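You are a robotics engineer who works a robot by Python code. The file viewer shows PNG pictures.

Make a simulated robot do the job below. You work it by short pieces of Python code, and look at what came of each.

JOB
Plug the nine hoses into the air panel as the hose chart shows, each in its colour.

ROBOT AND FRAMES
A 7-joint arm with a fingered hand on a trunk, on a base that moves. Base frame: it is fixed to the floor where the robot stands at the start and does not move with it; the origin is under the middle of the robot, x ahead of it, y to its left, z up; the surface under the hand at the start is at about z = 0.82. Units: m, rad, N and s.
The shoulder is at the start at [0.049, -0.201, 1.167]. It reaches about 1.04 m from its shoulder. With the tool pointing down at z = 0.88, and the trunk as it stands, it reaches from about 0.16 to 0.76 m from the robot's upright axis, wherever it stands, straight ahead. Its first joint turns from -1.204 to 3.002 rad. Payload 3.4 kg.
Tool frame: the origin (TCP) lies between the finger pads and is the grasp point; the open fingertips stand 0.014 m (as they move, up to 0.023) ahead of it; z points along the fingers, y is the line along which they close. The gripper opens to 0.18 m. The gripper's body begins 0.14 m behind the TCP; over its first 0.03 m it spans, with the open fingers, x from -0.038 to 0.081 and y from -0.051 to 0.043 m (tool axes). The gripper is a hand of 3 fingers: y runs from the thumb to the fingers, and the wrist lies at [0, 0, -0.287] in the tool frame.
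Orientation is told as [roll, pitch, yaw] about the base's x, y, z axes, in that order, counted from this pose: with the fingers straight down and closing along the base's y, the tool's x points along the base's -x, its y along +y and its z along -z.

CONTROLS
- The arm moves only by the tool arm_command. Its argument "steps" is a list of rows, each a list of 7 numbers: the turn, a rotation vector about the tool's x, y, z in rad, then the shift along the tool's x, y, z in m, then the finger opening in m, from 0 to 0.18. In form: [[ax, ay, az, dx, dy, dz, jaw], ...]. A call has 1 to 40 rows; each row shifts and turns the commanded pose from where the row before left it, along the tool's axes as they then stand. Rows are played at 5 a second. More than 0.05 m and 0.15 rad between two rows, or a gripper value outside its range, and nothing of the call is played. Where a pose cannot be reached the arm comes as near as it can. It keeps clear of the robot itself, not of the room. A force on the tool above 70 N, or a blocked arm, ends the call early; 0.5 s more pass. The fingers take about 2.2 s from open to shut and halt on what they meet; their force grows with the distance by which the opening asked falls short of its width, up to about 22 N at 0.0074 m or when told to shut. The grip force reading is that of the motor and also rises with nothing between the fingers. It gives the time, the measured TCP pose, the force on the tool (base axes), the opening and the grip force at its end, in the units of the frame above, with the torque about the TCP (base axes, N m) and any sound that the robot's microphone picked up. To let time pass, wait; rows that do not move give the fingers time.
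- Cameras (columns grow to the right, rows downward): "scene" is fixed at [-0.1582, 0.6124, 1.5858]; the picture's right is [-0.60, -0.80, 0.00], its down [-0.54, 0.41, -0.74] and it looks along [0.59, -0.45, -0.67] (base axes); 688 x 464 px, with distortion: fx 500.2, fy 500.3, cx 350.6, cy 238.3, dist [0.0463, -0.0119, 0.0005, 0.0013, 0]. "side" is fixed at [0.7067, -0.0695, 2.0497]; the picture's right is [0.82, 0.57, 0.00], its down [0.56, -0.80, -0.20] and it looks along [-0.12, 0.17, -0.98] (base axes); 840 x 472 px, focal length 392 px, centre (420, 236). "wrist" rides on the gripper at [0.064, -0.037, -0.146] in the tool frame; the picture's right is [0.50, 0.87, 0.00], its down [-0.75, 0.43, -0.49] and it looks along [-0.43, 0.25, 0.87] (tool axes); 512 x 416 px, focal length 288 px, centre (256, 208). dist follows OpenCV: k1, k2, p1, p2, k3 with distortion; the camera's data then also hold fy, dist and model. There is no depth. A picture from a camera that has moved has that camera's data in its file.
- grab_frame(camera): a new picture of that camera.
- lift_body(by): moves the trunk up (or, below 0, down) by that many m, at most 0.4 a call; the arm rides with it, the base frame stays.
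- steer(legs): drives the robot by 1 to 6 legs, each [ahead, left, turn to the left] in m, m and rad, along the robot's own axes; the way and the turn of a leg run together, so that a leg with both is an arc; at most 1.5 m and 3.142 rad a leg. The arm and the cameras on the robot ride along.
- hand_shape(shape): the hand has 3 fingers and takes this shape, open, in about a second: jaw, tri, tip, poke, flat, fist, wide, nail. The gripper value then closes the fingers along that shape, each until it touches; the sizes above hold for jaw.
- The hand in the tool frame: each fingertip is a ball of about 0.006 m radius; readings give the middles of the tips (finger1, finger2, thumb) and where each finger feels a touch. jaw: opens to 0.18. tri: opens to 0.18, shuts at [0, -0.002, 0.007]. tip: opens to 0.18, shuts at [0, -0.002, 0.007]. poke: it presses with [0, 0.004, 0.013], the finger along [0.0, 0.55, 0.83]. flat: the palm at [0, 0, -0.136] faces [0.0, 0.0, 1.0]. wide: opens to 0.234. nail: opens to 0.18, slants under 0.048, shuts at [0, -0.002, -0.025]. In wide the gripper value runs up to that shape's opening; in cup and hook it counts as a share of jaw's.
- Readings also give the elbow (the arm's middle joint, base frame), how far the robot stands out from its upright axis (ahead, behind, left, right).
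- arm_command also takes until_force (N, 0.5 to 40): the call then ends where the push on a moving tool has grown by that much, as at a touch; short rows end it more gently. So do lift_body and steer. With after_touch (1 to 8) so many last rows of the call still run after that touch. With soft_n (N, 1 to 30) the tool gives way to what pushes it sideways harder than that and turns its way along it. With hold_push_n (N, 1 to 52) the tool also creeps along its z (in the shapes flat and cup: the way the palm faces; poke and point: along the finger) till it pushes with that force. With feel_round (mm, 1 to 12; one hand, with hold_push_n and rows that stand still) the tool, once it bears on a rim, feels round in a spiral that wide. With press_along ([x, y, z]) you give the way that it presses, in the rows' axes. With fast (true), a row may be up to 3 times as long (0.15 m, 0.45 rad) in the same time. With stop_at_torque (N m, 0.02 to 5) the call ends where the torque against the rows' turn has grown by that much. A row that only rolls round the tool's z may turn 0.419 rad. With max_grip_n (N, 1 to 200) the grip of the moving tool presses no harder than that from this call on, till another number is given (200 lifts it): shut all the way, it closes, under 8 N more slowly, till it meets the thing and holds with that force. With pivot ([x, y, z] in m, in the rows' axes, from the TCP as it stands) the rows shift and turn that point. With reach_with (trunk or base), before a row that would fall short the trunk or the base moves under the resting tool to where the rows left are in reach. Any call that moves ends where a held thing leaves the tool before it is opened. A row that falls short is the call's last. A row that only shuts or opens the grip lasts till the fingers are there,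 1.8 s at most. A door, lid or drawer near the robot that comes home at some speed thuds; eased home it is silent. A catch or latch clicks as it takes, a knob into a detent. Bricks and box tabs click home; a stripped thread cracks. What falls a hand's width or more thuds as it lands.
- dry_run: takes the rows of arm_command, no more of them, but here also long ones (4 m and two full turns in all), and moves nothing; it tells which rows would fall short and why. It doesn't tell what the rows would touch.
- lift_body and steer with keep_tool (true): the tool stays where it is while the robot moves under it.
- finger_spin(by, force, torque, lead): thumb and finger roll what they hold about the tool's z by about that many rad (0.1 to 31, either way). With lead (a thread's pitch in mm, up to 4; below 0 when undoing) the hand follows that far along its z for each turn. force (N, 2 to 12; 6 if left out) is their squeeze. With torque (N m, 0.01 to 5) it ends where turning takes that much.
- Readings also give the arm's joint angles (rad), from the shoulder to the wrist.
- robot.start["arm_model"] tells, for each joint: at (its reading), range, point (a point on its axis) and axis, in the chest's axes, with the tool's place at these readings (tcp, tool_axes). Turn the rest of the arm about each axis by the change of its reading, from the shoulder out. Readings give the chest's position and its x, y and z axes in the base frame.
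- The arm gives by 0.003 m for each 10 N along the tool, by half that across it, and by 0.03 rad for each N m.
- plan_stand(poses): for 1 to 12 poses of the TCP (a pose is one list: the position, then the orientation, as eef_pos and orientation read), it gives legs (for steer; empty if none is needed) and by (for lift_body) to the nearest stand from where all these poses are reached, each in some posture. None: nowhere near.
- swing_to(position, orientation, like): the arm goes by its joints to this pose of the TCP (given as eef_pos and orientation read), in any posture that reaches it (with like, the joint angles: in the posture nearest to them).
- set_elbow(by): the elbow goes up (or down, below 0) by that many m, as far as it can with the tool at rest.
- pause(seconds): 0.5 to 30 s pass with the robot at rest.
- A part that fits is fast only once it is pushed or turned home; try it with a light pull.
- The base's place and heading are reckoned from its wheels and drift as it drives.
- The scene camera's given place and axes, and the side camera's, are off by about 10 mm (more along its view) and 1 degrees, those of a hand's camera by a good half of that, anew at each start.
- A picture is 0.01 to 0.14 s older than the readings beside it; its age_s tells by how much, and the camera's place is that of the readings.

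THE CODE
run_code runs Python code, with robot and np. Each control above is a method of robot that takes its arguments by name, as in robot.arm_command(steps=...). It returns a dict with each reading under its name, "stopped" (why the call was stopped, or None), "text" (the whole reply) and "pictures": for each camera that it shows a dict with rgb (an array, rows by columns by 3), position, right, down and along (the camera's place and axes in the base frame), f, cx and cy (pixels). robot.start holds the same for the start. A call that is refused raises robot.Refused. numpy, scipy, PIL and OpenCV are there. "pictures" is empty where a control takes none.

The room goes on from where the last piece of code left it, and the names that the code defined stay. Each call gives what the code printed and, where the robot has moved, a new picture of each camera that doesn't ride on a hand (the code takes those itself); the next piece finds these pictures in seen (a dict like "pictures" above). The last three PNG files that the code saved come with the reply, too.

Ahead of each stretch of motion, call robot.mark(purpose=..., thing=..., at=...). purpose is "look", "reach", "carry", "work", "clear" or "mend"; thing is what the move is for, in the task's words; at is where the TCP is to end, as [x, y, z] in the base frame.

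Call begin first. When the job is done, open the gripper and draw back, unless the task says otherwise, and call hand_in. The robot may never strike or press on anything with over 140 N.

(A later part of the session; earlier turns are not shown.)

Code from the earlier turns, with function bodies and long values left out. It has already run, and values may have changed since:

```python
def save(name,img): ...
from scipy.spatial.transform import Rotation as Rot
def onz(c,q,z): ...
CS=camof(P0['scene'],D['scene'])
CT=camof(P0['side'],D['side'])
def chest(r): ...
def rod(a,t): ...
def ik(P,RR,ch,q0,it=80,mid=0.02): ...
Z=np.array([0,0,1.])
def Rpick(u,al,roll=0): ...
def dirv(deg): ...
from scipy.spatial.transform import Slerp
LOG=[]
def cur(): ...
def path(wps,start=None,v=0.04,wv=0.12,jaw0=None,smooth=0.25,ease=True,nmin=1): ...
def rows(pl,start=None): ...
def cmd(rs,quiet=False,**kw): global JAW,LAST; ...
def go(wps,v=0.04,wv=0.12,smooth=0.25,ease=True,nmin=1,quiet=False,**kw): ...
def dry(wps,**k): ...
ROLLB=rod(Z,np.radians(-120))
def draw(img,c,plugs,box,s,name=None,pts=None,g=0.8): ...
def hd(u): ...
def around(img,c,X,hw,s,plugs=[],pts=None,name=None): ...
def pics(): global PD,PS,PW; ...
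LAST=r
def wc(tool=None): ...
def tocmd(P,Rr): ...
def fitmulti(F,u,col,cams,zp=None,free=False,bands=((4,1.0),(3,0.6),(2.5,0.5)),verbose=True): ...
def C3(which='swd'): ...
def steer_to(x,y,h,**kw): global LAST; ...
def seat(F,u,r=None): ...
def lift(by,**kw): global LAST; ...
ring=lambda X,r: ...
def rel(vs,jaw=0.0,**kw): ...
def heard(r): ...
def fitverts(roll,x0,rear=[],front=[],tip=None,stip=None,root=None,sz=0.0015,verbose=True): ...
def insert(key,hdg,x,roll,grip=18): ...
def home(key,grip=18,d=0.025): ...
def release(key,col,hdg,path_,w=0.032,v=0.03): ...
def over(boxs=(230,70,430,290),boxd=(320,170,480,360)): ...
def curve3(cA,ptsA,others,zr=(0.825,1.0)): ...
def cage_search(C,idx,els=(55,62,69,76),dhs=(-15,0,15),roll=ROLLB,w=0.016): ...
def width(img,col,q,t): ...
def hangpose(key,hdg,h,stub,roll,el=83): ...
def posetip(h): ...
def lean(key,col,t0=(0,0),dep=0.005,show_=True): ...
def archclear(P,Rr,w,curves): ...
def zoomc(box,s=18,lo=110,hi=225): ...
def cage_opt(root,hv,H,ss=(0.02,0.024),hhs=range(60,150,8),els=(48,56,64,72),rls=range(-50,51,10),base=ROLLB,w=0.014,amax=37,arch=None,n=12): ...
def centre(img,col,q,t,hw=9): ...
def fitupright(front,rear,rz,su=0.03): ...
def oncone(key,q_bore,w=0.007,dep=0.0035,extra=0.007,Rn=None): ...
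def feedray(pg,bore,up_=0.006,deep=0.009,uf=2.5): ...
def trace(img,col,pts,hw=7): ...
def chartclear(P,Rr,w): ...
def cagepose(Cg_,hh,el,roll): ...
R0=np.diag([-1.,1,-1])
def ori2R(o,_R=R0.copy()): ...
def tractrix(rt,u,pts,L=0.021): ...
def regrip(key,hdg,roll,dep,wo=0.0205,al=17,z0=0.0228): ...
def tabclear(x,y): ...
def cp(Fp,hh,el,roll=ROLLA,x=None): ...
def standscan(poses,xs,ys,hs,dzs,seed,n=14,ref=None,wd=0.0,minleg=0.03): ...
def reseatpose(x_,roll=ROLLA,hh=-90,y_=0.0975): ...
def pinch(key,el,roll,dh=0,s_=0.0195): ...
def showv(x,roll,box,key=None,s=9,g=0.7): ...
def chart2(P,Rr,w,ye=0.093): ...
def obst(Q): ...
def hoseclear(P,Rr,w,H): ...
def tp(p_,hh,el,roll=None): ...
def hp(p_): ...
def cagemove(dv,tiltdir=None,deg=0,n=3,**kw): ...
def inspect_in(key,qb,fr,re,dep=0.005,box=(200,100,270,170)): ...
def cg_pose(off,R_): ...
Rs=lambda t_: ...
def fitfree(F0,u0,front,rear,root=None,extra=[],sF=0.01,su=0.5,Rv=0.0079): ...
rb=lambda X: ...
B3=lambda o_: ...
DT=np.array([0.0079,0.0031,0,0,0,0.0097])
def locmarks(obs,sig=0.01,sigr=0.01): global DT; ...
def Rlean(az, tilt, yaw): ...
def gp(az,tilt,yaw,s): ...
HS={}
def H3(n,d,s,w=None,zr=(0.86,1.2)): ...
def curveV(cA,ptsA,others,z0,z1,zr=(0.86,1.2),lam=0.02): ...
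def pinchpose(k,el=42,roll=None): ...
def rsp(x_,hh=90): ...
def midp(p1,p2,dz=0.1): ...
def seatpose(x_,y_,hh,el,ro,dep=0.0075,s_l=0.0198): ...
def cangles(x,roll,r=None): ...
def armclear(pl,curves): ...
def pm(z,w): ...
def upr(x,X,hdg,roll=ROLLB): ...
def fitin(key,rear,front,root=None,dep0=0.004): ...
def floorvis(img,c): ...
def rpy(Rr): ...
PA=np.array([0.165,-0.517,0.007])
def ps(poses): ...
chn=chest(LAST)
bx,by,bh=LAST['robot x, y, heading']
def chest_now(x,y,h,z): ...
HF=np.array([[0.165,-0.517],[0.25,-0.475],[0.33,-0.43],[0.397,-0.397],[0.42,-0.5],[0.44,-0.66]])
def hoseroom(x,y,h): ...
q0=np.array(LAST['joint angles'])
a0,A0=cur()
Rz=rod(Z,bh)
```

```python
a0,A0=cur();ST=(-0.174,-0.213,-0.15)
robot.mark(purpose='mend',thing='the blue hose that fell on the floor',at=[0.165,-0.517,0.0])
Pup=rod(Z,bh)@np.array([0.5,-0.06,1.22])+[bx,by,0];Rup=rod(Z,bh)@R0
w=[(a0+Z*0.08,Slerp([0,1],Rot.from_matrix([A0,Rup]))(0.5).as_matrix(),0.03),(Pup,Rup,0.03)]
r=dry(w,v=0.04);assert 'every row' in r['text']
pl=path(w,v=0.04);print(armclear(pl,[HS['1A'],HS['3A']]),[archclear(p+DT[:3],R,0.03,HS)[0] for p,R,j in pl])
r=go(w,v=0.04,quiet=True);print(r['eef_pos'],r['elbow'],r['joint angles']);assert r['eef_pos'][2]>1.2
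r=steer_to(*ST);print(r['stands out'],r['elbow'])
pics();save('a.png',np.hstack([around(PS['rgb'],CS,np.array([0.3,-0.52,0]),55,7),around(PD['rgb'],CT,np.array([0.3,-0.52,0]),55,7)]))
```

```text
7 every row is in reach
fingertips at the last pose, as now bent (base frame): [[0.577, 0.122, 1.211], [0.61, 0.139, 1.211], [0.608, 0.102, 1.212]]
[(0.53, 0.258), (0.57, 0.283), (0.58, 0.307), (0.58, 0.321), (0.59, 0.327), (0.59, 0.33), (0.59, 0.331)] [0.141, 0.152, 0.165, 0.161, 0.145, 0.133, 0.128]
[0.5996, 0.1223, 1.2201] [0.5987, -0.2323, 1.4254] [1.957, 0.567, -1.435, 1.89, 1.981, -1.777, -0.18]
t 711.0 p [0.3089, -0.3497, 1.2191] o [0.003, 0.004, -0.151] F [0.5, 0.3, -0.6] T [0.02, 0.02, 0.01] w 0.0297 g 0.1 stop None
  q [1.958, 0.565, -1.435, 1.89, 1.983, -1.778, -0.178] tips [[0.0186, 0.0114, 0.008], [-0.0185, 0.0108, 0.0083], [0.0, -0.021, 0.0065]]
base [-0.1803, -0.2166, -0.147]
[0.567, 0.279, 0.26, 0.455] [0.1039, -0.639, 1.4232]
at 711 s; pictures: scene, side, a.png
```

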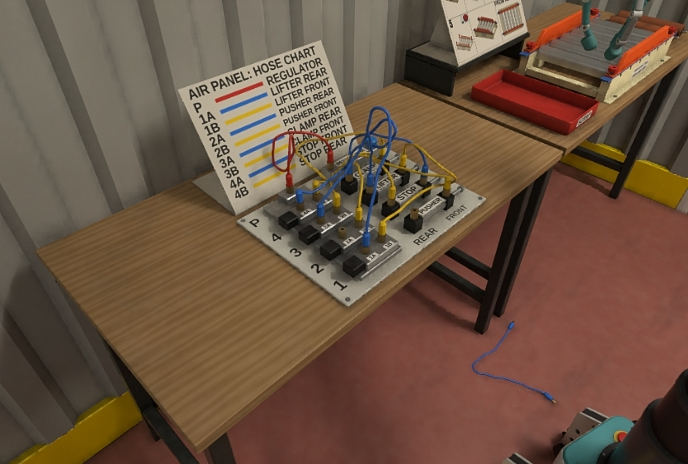

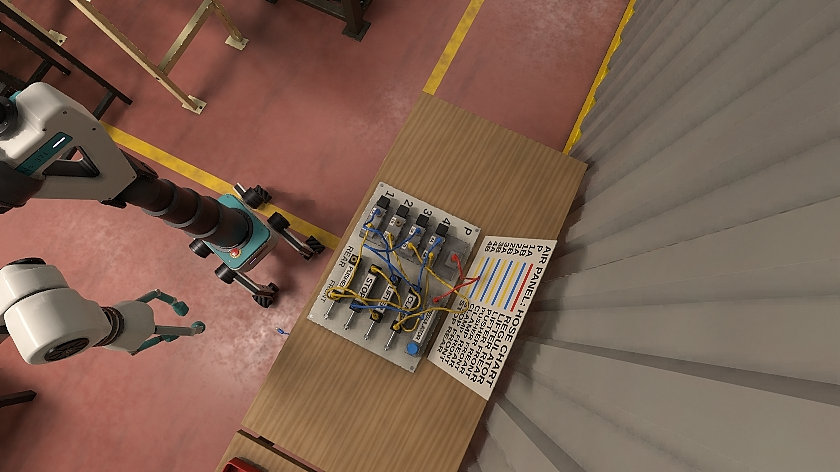

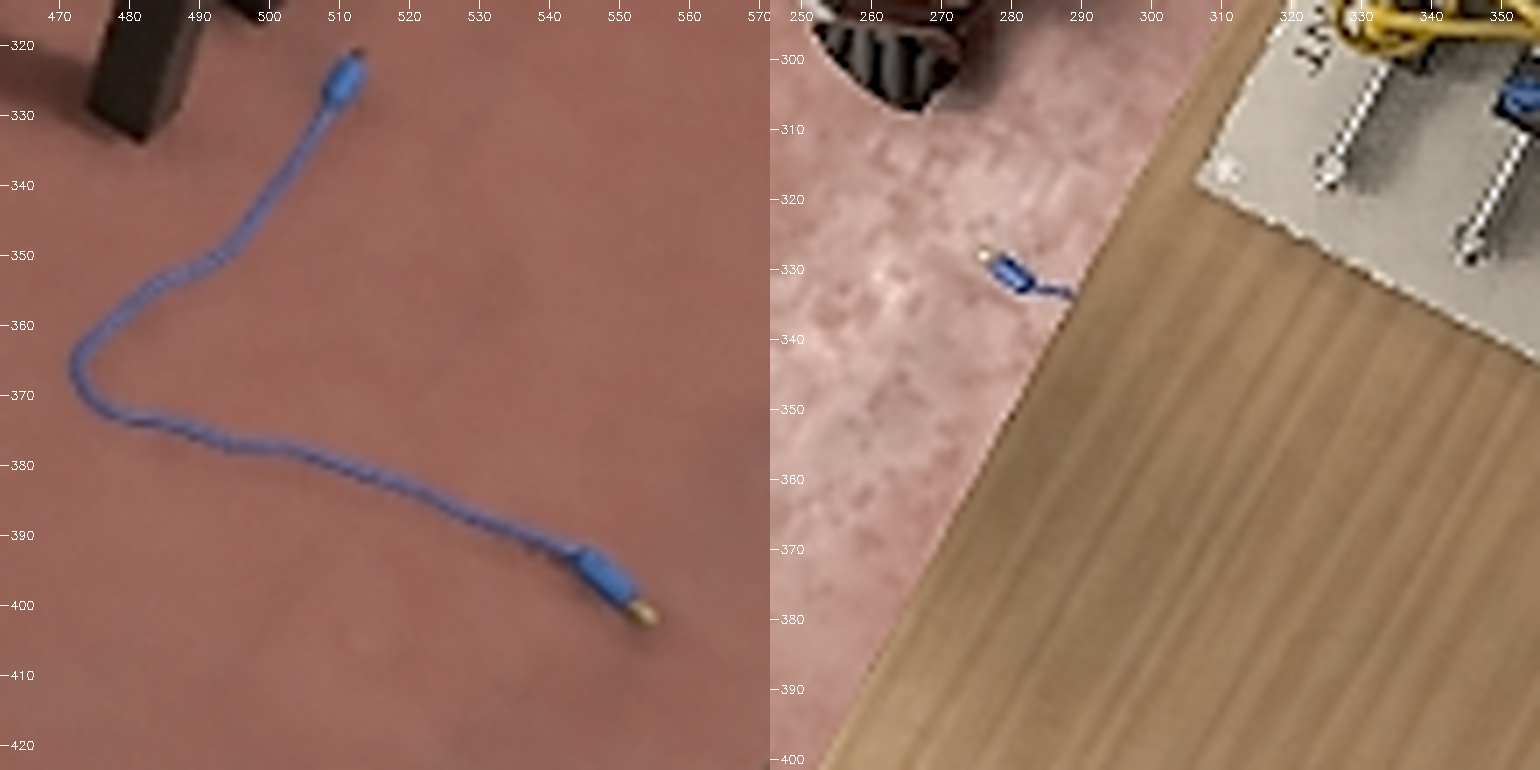

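```python
for c,qs in ((CS,[(552,399.7),(544.3,392.7),(555,402)]),(CT,[(277.3,329),(282.8,332.6),(275.5,327.7)])): print([onz(c,q,0.0077).round(4) for q in qs])
Fa=np.array([0.152,-0.518,0.0077]);ua=dirv(180)
def Rvert(hdg_base): return rod(Z,np.radians(hdg_base-180))@R0
Pt=np.array([0.168,-0.517,0.60]);a0,A0=cur()
w=[(np.array([0.22,-0.46,1.08]),Rvert(176),0.03),(Pt,Rvert(178),0.03)]
r=dry(w,v=0.045)
ch=chest(LAST);q=np.array(LAST['joint angles'])
for p_,R_,j in path(w,v=0.045)[::2]:
    q,e,m,el=ik(p_,R_,ch,q,it=30);print(p_.round(2),q.round(2),round(e,3),round(m,2),el.round(2))
```

```text
[array([ 0.1482, -0.5138,  0.0077]), array([ 0.1804, -0.5149,  0.0077]), array([ 0.1369, -0.5148,  0.0077])]
[array([ 0.1486, -0.5143,  0.0077]), array([ 0.1826, -0.5124,  0.0077]), array([ 0.1371, -0.5145,  0.0077])]
18 every row is in reach
fingertips at the last pose, as now bent (base frame): [[0.15, -0.506, 0.591], [0.188, -0.507, 0.592], [0.168, -0.539, 0.592]]
[ 0.3  -0.36  1.21] [ 2.25  0.57 -1.82  1.92  2.13 -1.51 -0.31] 0.0 0.5 [ 0.06 -0.64  1.5 ]
[ 0.27 -0.4   1.15] [ 2.27  0.71 -1.94  2.12  2.06 -1.41 -0.33] 0.0 0.39 [ 0.03 -0.68  1.48]
[ 0.23 -0.44  1.09] [ 2.17  0.88 -1.98  2.29  1.89 -1.39 -0.33] 0.0 0.22 [ 0.   -0.73  1.43]
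[ 0.21 -0.47  1.01] [ 1.96  0.99 -1.97  2.38  1.65 -1.37 -0.31] 0.0 0.14 [-0.01 -0.75  1.37]
[ 0.2  -0.48  0.93] [ 1.71  1.03 -1.97  2.38  1.4  -1.33 -0.3 ] 0.0 0.13 [-0.01 -0.76  1.31]
[ 0.19 -0.49  0.85] [ 1.47  1.04 -1.97  2.31  1.17 -1.26 -0.32] 0.0 0.2 [-0.02 -0.76  1.26]
[ 0.19 -0.5   0.76] [ 1.26  1.01 -1.97  2.19  1.   -1.16 -0.34] 0.0 0.32 [-0.02 -0.76  1.21]
[ 0.18 -0.51  0.68] [ 1.08  0.96 -1.97  2.02  0.87 -1.04 -0.35] 0.0 0.49 [-0.02 -0.74  1.17]
[ 0.17 -0.52  0.61] [ 0.96  0.9  -1.97  1.85  0.8  -0.93 -0.37] 0.0 0.6 [-0.02 -0.73  1.13]
at 711 s; pictures: scene, side
```

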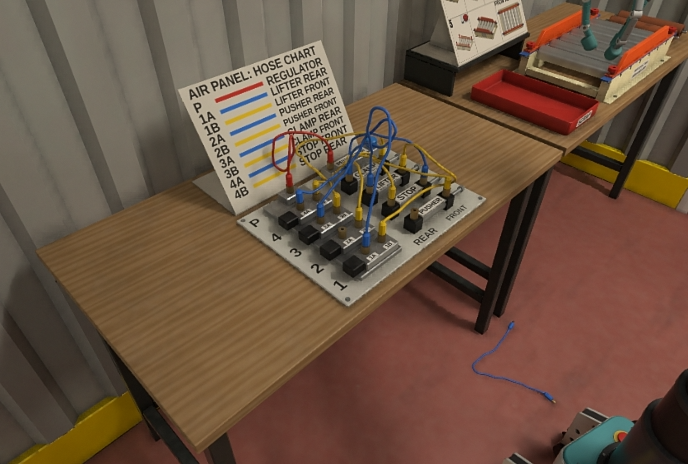

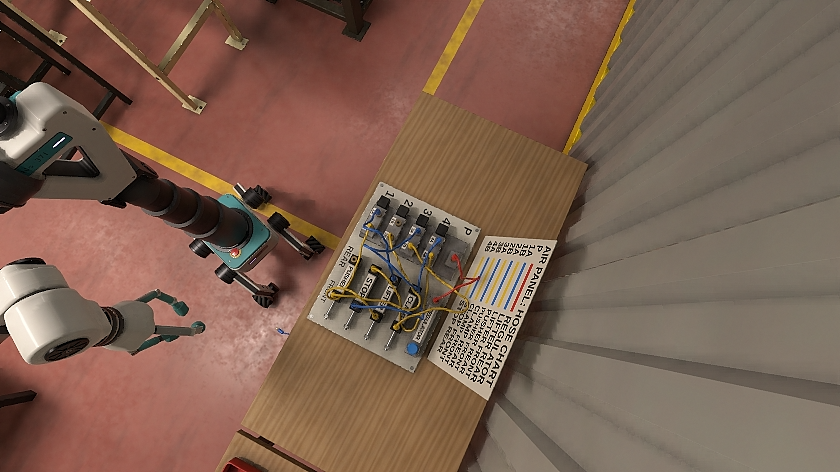

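```python
Fa=np.array([0.1485,-0.514,0.0077])
robot.mark(purpose='mend',thing='pick up the blue hose that fell on the floor',at=[0.165,-0.514,-0.02])
Pt=np.array([0.165,-0.514,0.56]);w=[(np.array([0.22,-0.46,1.08]),Rvert(176),0.03),(Pt,Rvert(180),0.03)]
r=go(w,v=0.045,quiet=True);print(r['eef_pos'],r['joint angles'],r['stopped'],r['chest position']);assert not r['stopped']
r=lift(-0.27);print(r['chest axes'],r['stands out'],r['trunk travel left (down, up)'],r['joint angles'],r['elbow'])
```

```text
[0.1656, -0.5132, 0.5587] [0.913, 0.815, -2.014, 1.714, 0.761, -0.834, -0.368] None [-0.1711, -0.2201, 1.2939]
lift [0.1655, -0.515, 0.2896] [-0.002, 0.0, 0.001] [-0.0842, -0.2324, 1.0241] None 0.0297 0.0
[[0.9408, -0.138, -0.3095], [0.1466, 0.9892, 0.0048], [0.3055, -0.0499, 0.9509]] [0.445, 0.279, 0.26, 0.569] [-0.131, 0.412] [0.684, 0.934, -1.478, 1.888, 0.518, -1.049, -0.489] [-0.0473, -0.7302, 0.7833]
at 720 s; pictures: scene, side
```

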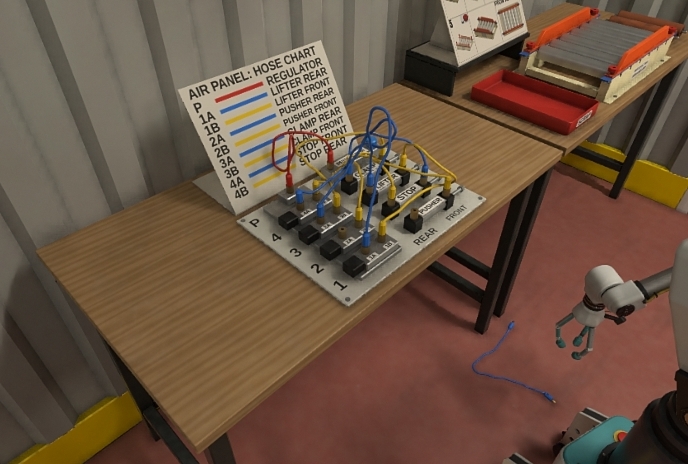

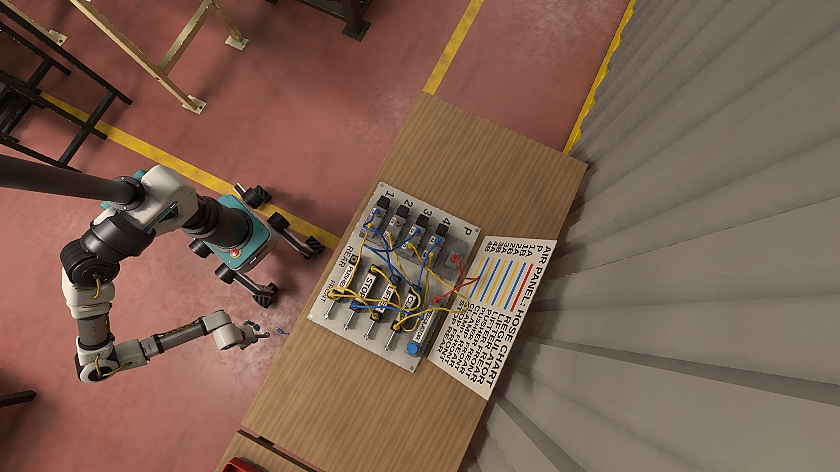

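```python
r=lift(-0.125);print(r['chest axes'],r['stands out'],r['trunk travel left (down, up)'],r['joint angles'],r['elbow'])
r=robot.hand_shape(shape='nail');LAST=r;LOG.append(r);print(r['text'])
pics();save('a.png',draw(PW['rgb'],wc(),[(Fa,ua)],(0,0,512,416),2))
ch=chest(LAST);q=np.array(LAST['joint angles'])
for z in (0.1,0.03,-0.025):
    q,e,m,el=ik(np.array([0.165,-0.514,z]),Rvert(180),ch,q,it=30);print(z,q.round(2),round(e,3),round(m,2))
```

```text
lift [0.1657, -0.5141, 0.165] [-0.002, 0.0, -0.001] [-0.0133, -0.2429, 0.8999] None 0.0297 0.1
[[0.8276, -0.12, -0.5483], [0.1466, 0.9892, 0.0048], [0.5418, -0.0844, 0.8363]] [0.586, 0.279, 0.26, 0.577] [-0.006, 0.537] [0.559, 0.935, -1.157, 1.991, 0.342, -1.124, -0.553] [-0.0646, -0.7307, 0.6353]
clock: 722.7
eef_pos: [0.1653, -0.5139, 0.1648]
orientation: [-0.002, 0.002, -0.001]
contact_force: [0.3, -1.2, -0.2]
wrist_torque: [0.0, 0.0, 0.01]
gripper_width: 0.1796
grasp_force: 0.0
shape: nail
fingertips: [[0.0831, 0.0473, 0.0065], [-0.0833, 0.0485, 0.007], [-0.0003, -0.0961, 0.0089]]
joint angles: [0.56, 0.935, -1.157, 1.991, 0.342, -1.124, -0.553]
elbow: [-0.067, -0.7295, 0.6384]
trunk travel left (down, up): [-0.006, 0.537]
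robot x, y, heading: [-0.1803, -0.2165, -0.147]
stands out: [0.586, 0.279, 0.26, 0.576]
chest position: [-0.0134, -0.2428, 0.8999]
chest axes: [[0.8276, -0.1201, -0.5484], [0.1466, 0.9892, 0.0047], [0.5419, -0.0843, 0.8362]]
0.1 [ 0.57  0.82 -1.18  1.75  0.33 -0.99 -0.6 ] 0.0 0.76
0.03 [ 0.59  0.69 -1.2   1.47  0.33 -0.85 -0.65] 0.0 1.04
-0.025 [ 0.62  0.57 -1.23  1.21  0.34 -0.71 -0.71] 0.0 0.97
at 723 s; pictures: scene, side, a.png
```

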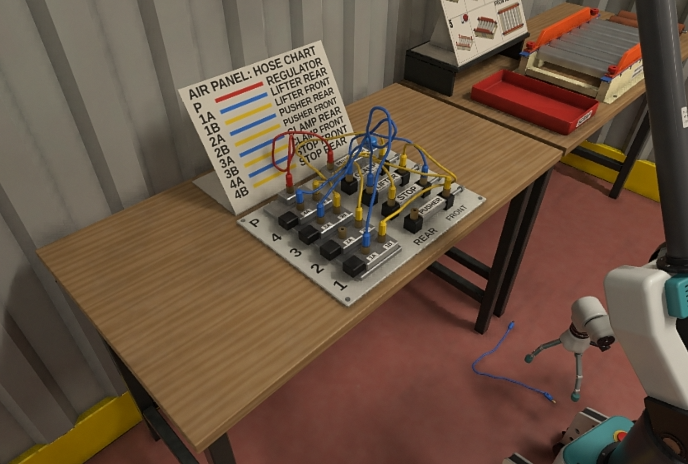

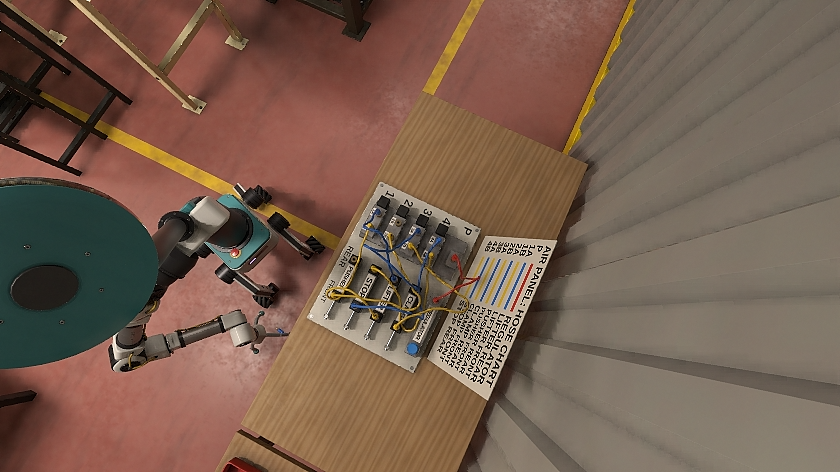

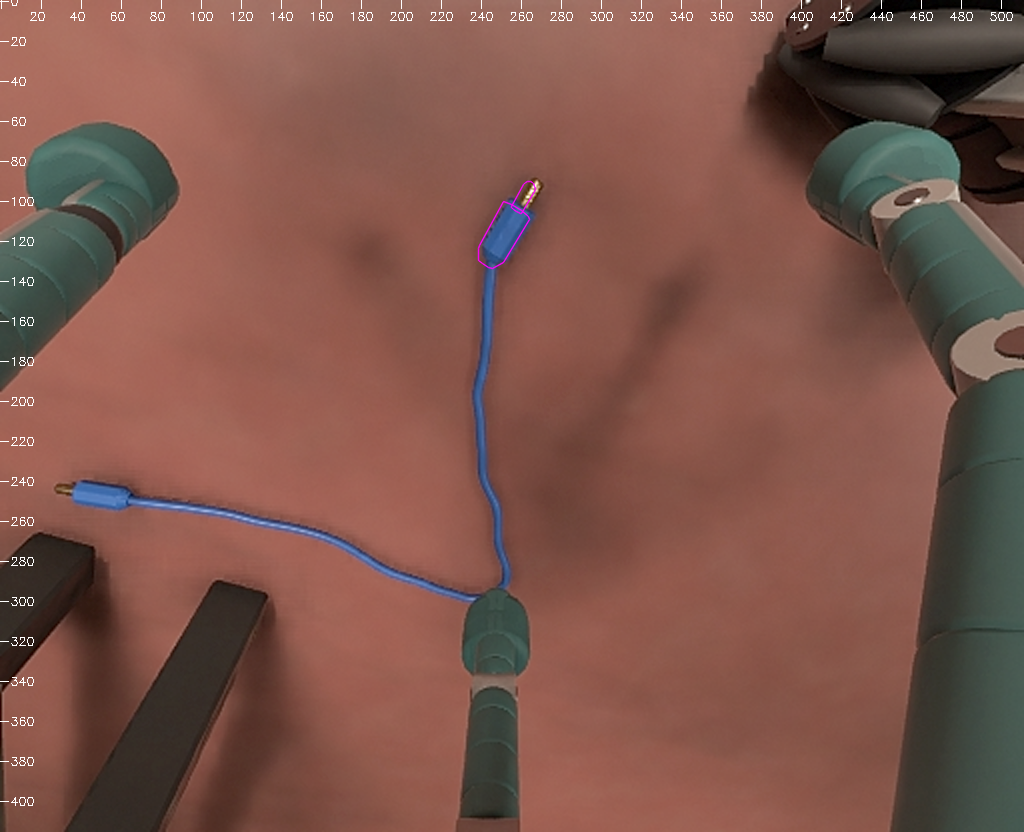

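```python
JAW=0.18
Fa,ua=fitmulti(Fa,ua,'B',C3('w'),zp=0.0077,bands=((5,1.4),(4,1.0),(3,0.6),(2.5,0.5)));print(Fa,hd(ua))
def nailpose(F,u,z,w,s_=0.0155):
    Rr=Rvert(hd(u));r_=w/2+0.006;P=F-u*s_+Rr[:,1]*r_/4;P[2]=z;return (*tocmd(P,Rr),w)
P1,R1,_=nailpose(Fa,ua,0.025,0.032)
pl=path([(P1,R1,0.032)],v=0.016);pl=[(p,R,max(0.032,0.18-0.02*(i+1))) for i,(p,R,j) in enumerate(pl)]
r=cmd(rows(pl),quiet=True);print(r['eef_pos'],r['gripper_width'],r['fingertips'],r['contact_force'])
pics();Fa,ua=fitmulti(Fa,ua,'B',C3('w'),zp=0.0077,bands=((6,1.4),(4,1.0),(3,0.6),(2.5,0.5)));print(Fa,hd(ua))
save('a.png',draw(PW['rgb'],wc(),[(Fa,ua)],(120,60,400,330),4))
save('b.png',around(PS['rgb'],CS,Fa+Z*0.05,50,8,[(Fa,ua)]))
```

```text
F [-0.3685 -0.59    0.0077] hdg(panel) 169.9 pitch -0.0 rms [('w', 613, 0.13)]
[ 0.146  -0.5122  0.0077] 178.3
[0.1632, -0.5076, 0.0252] 0.0319 [[0.0187, 0.0108, -0.0256], [-0.0193, 0.0101, -0.0255], [0.0, -0.0222, -0.0251]] [0.5, 0.9, 0.6]
F [-0.3667 -0.59    0.0077] hdg(panel) 169.9 pitch -0.0 rms [('w', 994, 0.23)]
[ 0.1478 -0.512   0.0077] 178.3
at 726 s; pictures: scene, side, a.png, b.png
```

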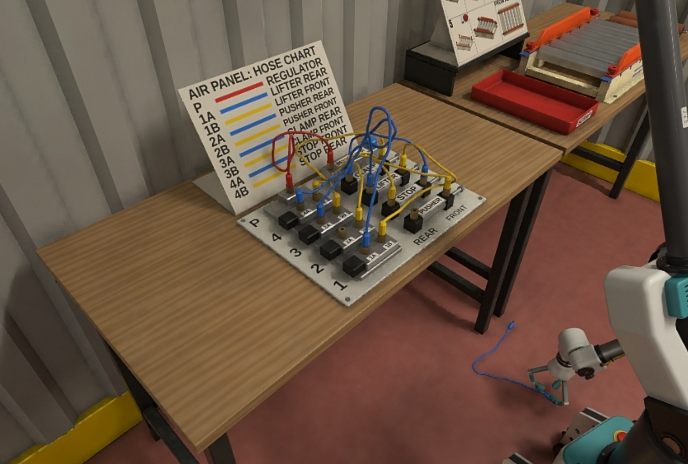

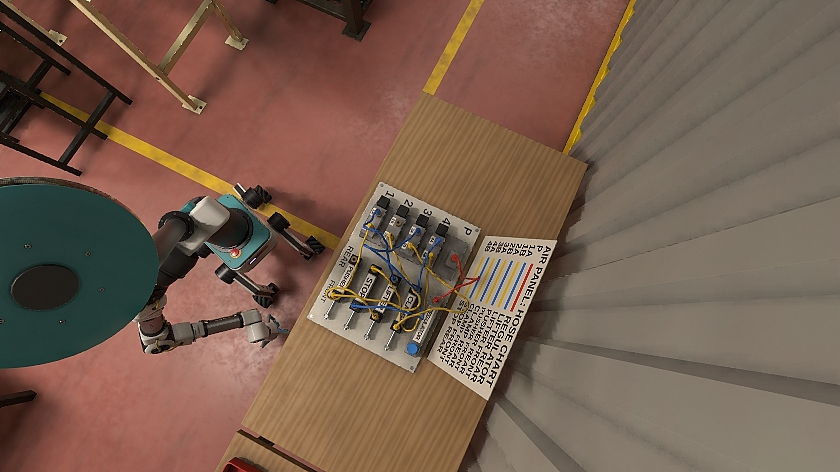

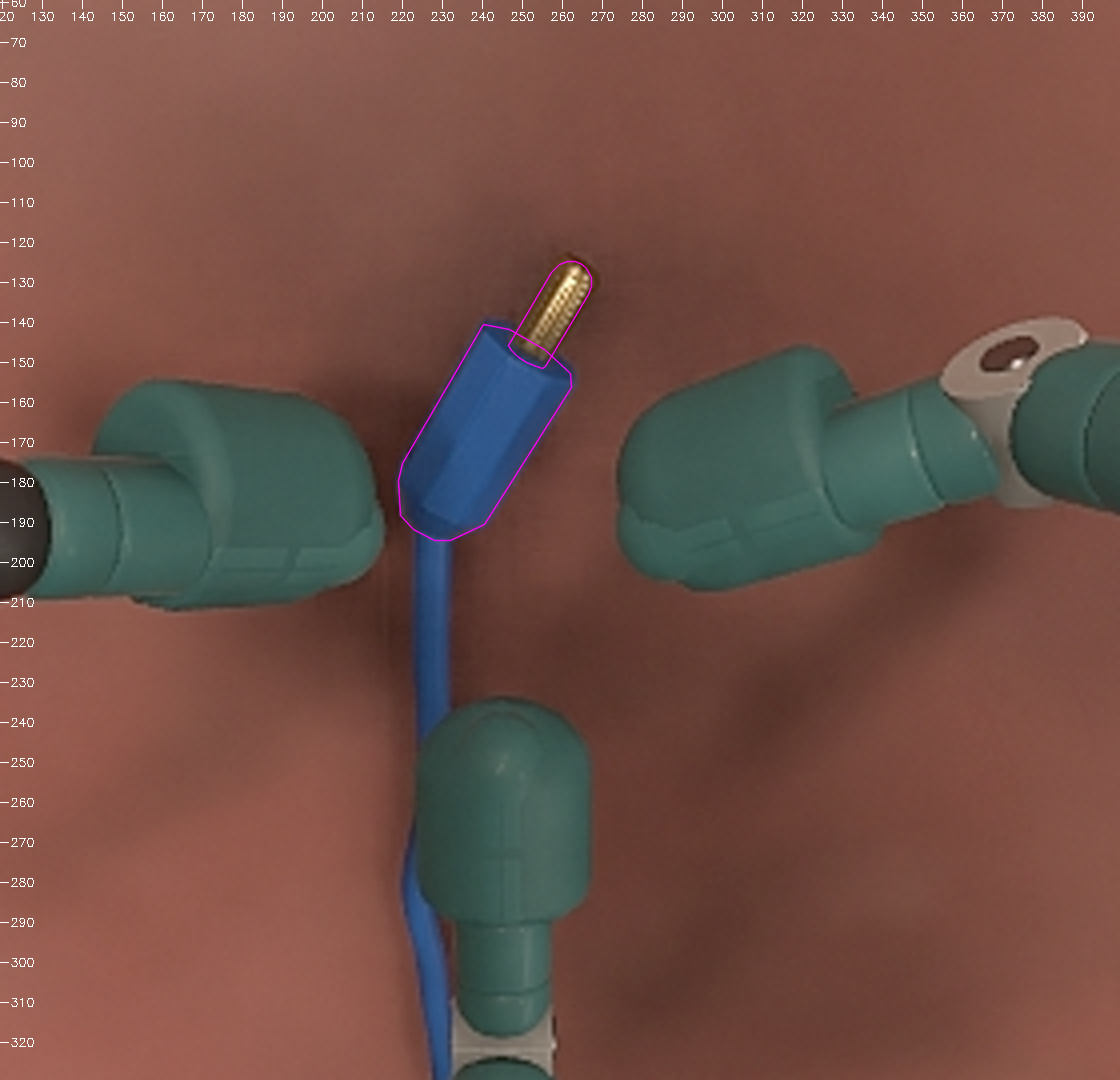

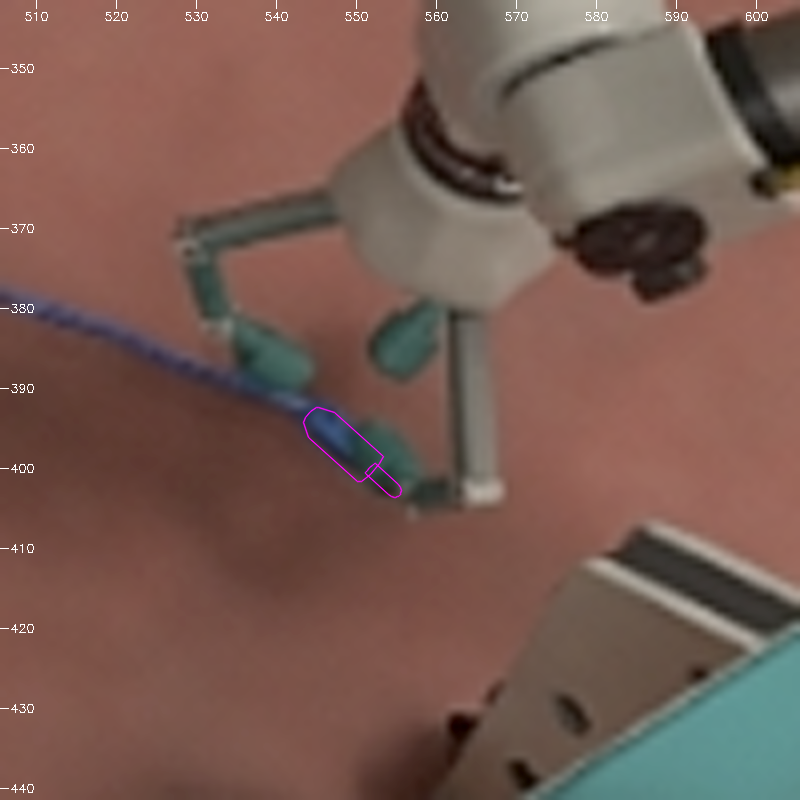

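```python
P1,R1,_=nailpose(Fa,ua,-0.012,0.032);P2,R2,_=nailpose(Fa,ua,-0.026,0.032)
pl=path([(P1,R1,0.032)],v=0.008,ease=False)+path([(P2,R2,0.032)],start=(P1,R1),jaw0=0.032,v=0.0025,ease=False)
r=cmd(rows(pl),until_force=3,max_grip_n=5,quiet=True);print(r['eef_pos'],r['contact_force'],r['stopped'],r['fingertips'],[l for l in r['text'].split('\n') if 'touch' in l]);seat(Fa-DT[:3],ua)
pics();save('a.png',draw(PW['rgb'],wc(),[(Fa,ua)],(150,100,350,300),5))
```

```text
[0.1635, -0.5066, -0.0176] [-1.2, -0.2, 3.6] stopped in row 10: the force on the tool changed by as much as was asked; the commanded pose now lies on the row's line, as far along as the tool got [[0.02, 0.0113, -0.0245], [-0.0193, 0.0101, -0.0255], [0.0, -0.0222, -0.0251]] ['touch: [-, -, [0.0013, -0.0206, -0.0178]]']
  s [-4.7 34.5 14.9] d [ 0.9 -0.3  0.2] lat [ 17.3  15.7 -16.4]
at 729 s; pictures: scene, side, a.png
```

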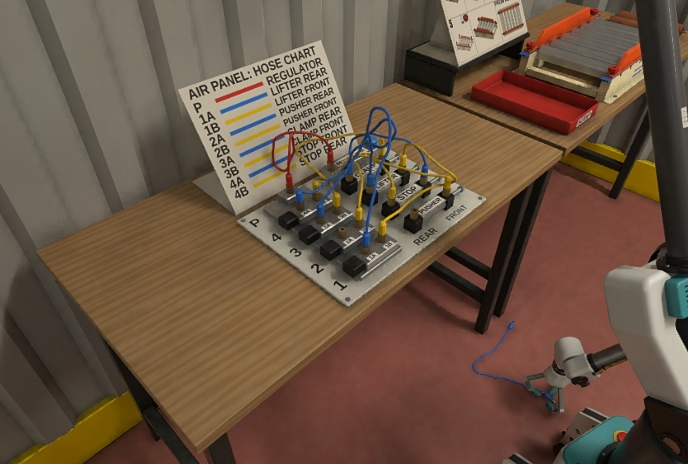

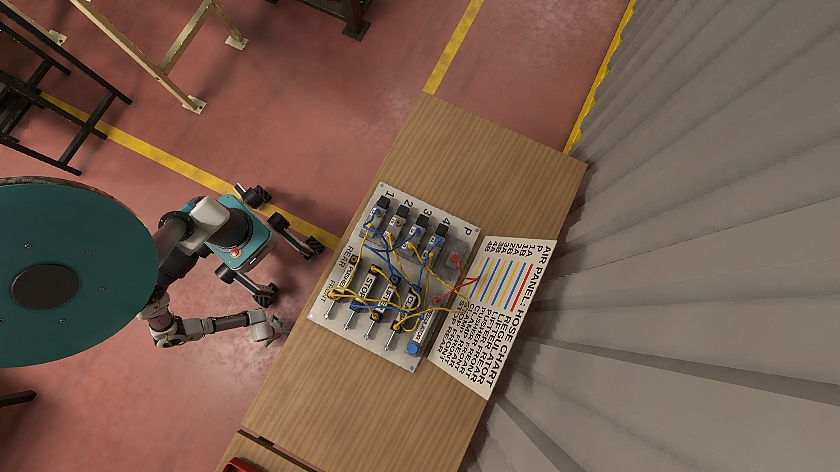

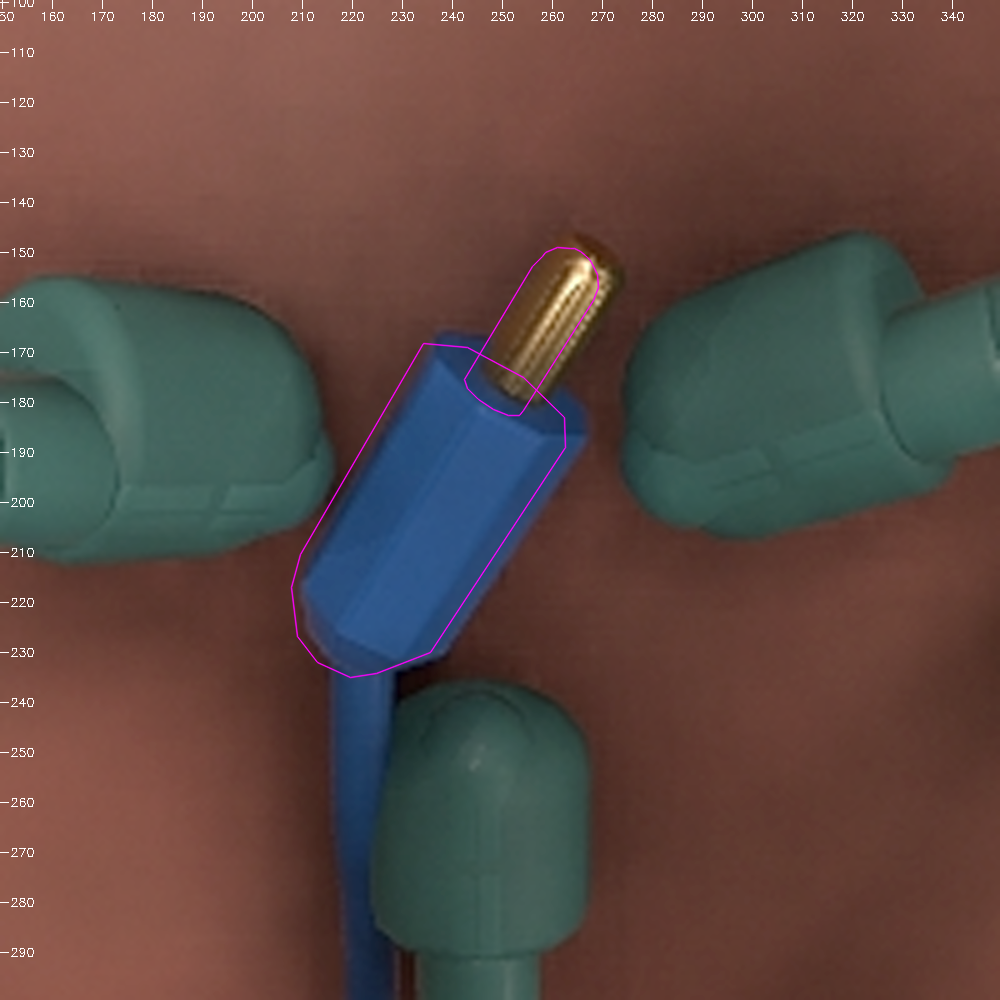

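```python
r=cmd([[0,0,0,0,0,0,0.0]]*2,max_grip_n=5,hold_push_n=3,quiet=True);print(r['eef_pos'],r['contact_force'],r['gripper_width'],r['grasp_force'],r['fingertips'],[l for l in r['text'].split('\n') if 'touch' in l])
pics();im1=draw(PW['rgb'],wc(),[],(170,110,330,290),4)
r=rel([Z*0.004]+[Z*0.008]*4,quiet=True);print(r['eef_pos'],r['contact_force'],r['gripper_width'],r['grasp_force'],r['fingertips'],[l for l in r['text'].split('\n') if 'touch' in l],r['stopped'])
pics();save('a.png',np.hstack([im1,draw(PW['rgb'],wc(),[],(170,110,330,290),4)]));save('b.png',around(PS['rgb'],CS,Fa+Z*0.05,50,8))
```

```text
[0.1634, -0.5069, -0.0173] [-0.3, 0.2, 0.9] 0.0171 5.0 [[0.011, 0.0068, -0.0265], [-0.0108, 0.0064, -0.0258], [0.0, -0.0157, -0.0264]] ['touch: [[0.0106, 0.004, -0.0266], [-0.0105, 0.0042, -0.0257], [-0.0006, -0.011, -0.0251]]']
[0.1641, -0.5075, 0.0184] [0.0, 0.1, 0.4] 0.0171 5.0 [[0.011, 0.0068, -0.0265], [-0.0096, 0.0066, -0.0249], [-0.0001, -0.0154, -0.025]] ['touch: [[0.0108, 0.0039, -0.0254], [-0.0095, 0.003, -0.0251], [-0.0005, -0.0103, -0.0253]]'] None
at 732 s; pictures: scene, side, a.png, b.png
```

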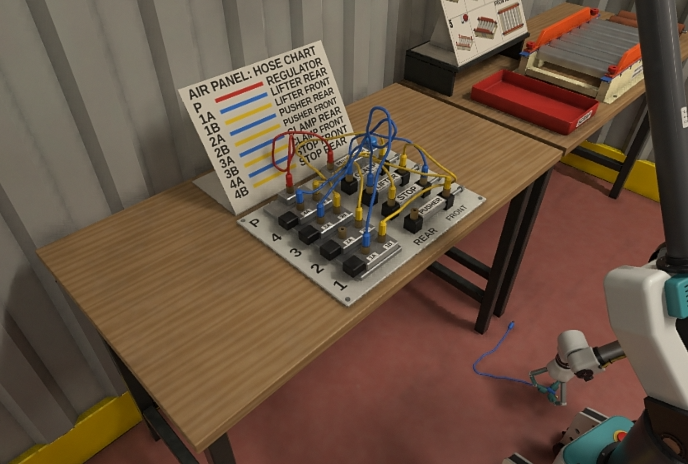

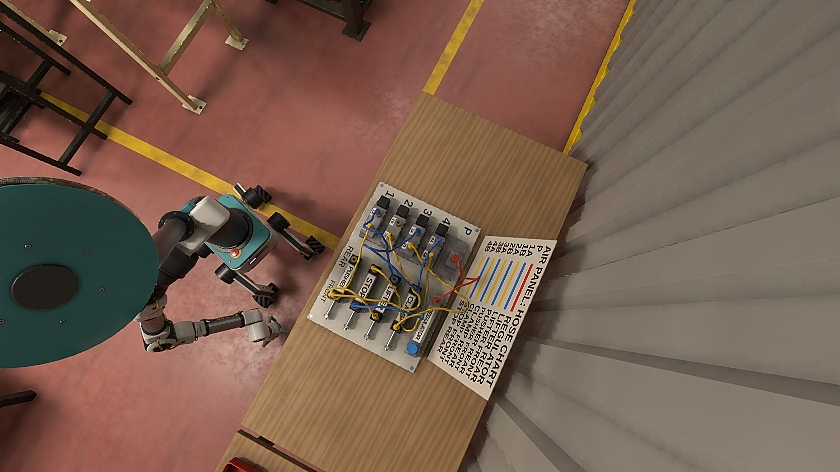

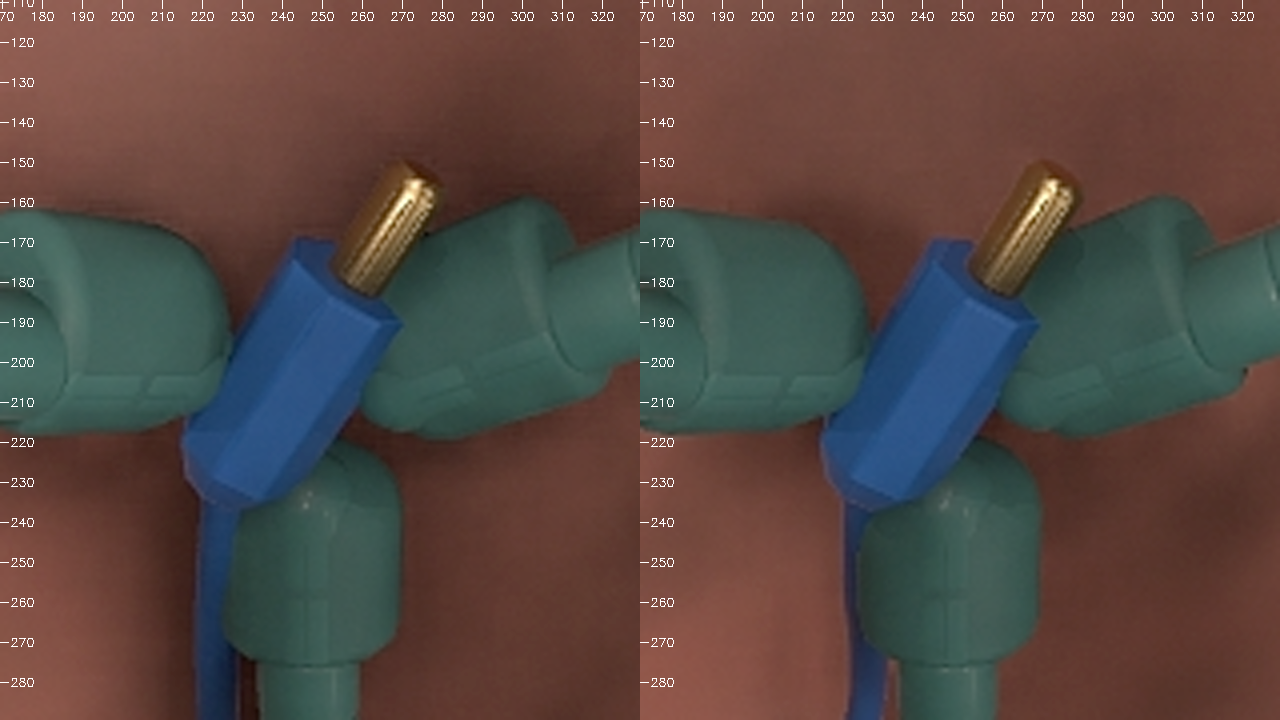

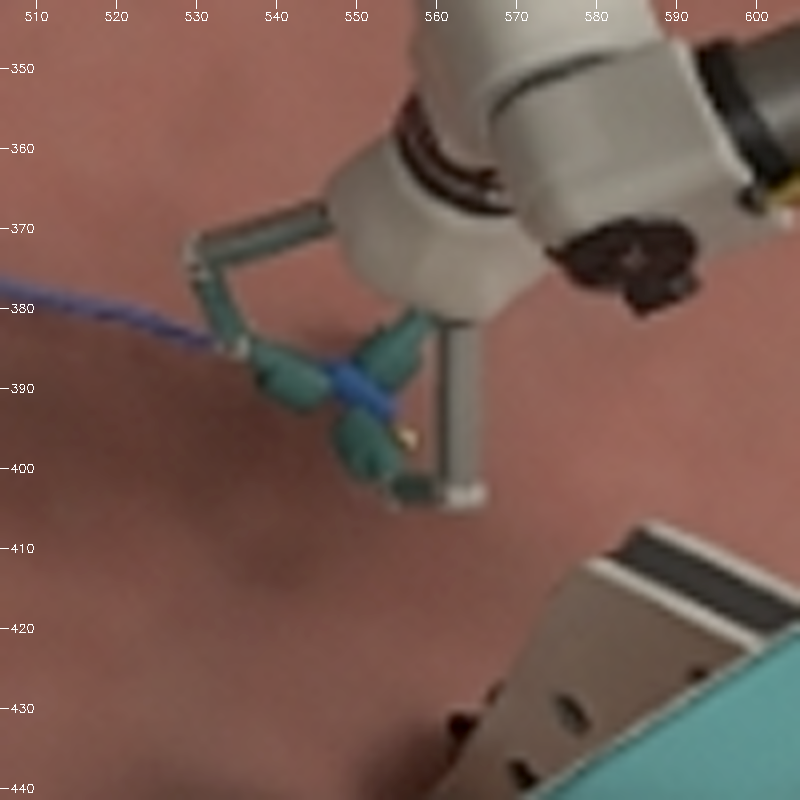

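```python
robot.mark(purpose='carry',thing='the fallen blue hose back to the table',at=[0.62,0.38,0.83])
r=lift(0.39);print(r['fingertips'],r['joint angles'],r['contact_force'],r['clock'])
pics();save('a.png',draw(PW['rgb'],wc(),[],(0,0,512,416),2));save('b.png',around(PS['rgb'],CS,np.array([0.22,-0.51,0.2]),90,5))
```

```text
lift [0.1635, -0.507, 0.4074] [-0.003, -0.002, -0.039] [-0.1719, -0.2204, 1.2872] None 0.017 5.2
[[0.011, 0.0067, -0.0268], [-0.0093, 0.006, -0.0252], [0.0009, -0.015, -0.0259]] [0.316, 0.473, -1.199, 1.086, 0.607, -0.85, -0.904] [0.4, 0.1, -0.4] 737.6
at 738 s; pictures: scene, side, a.png, b.png
```

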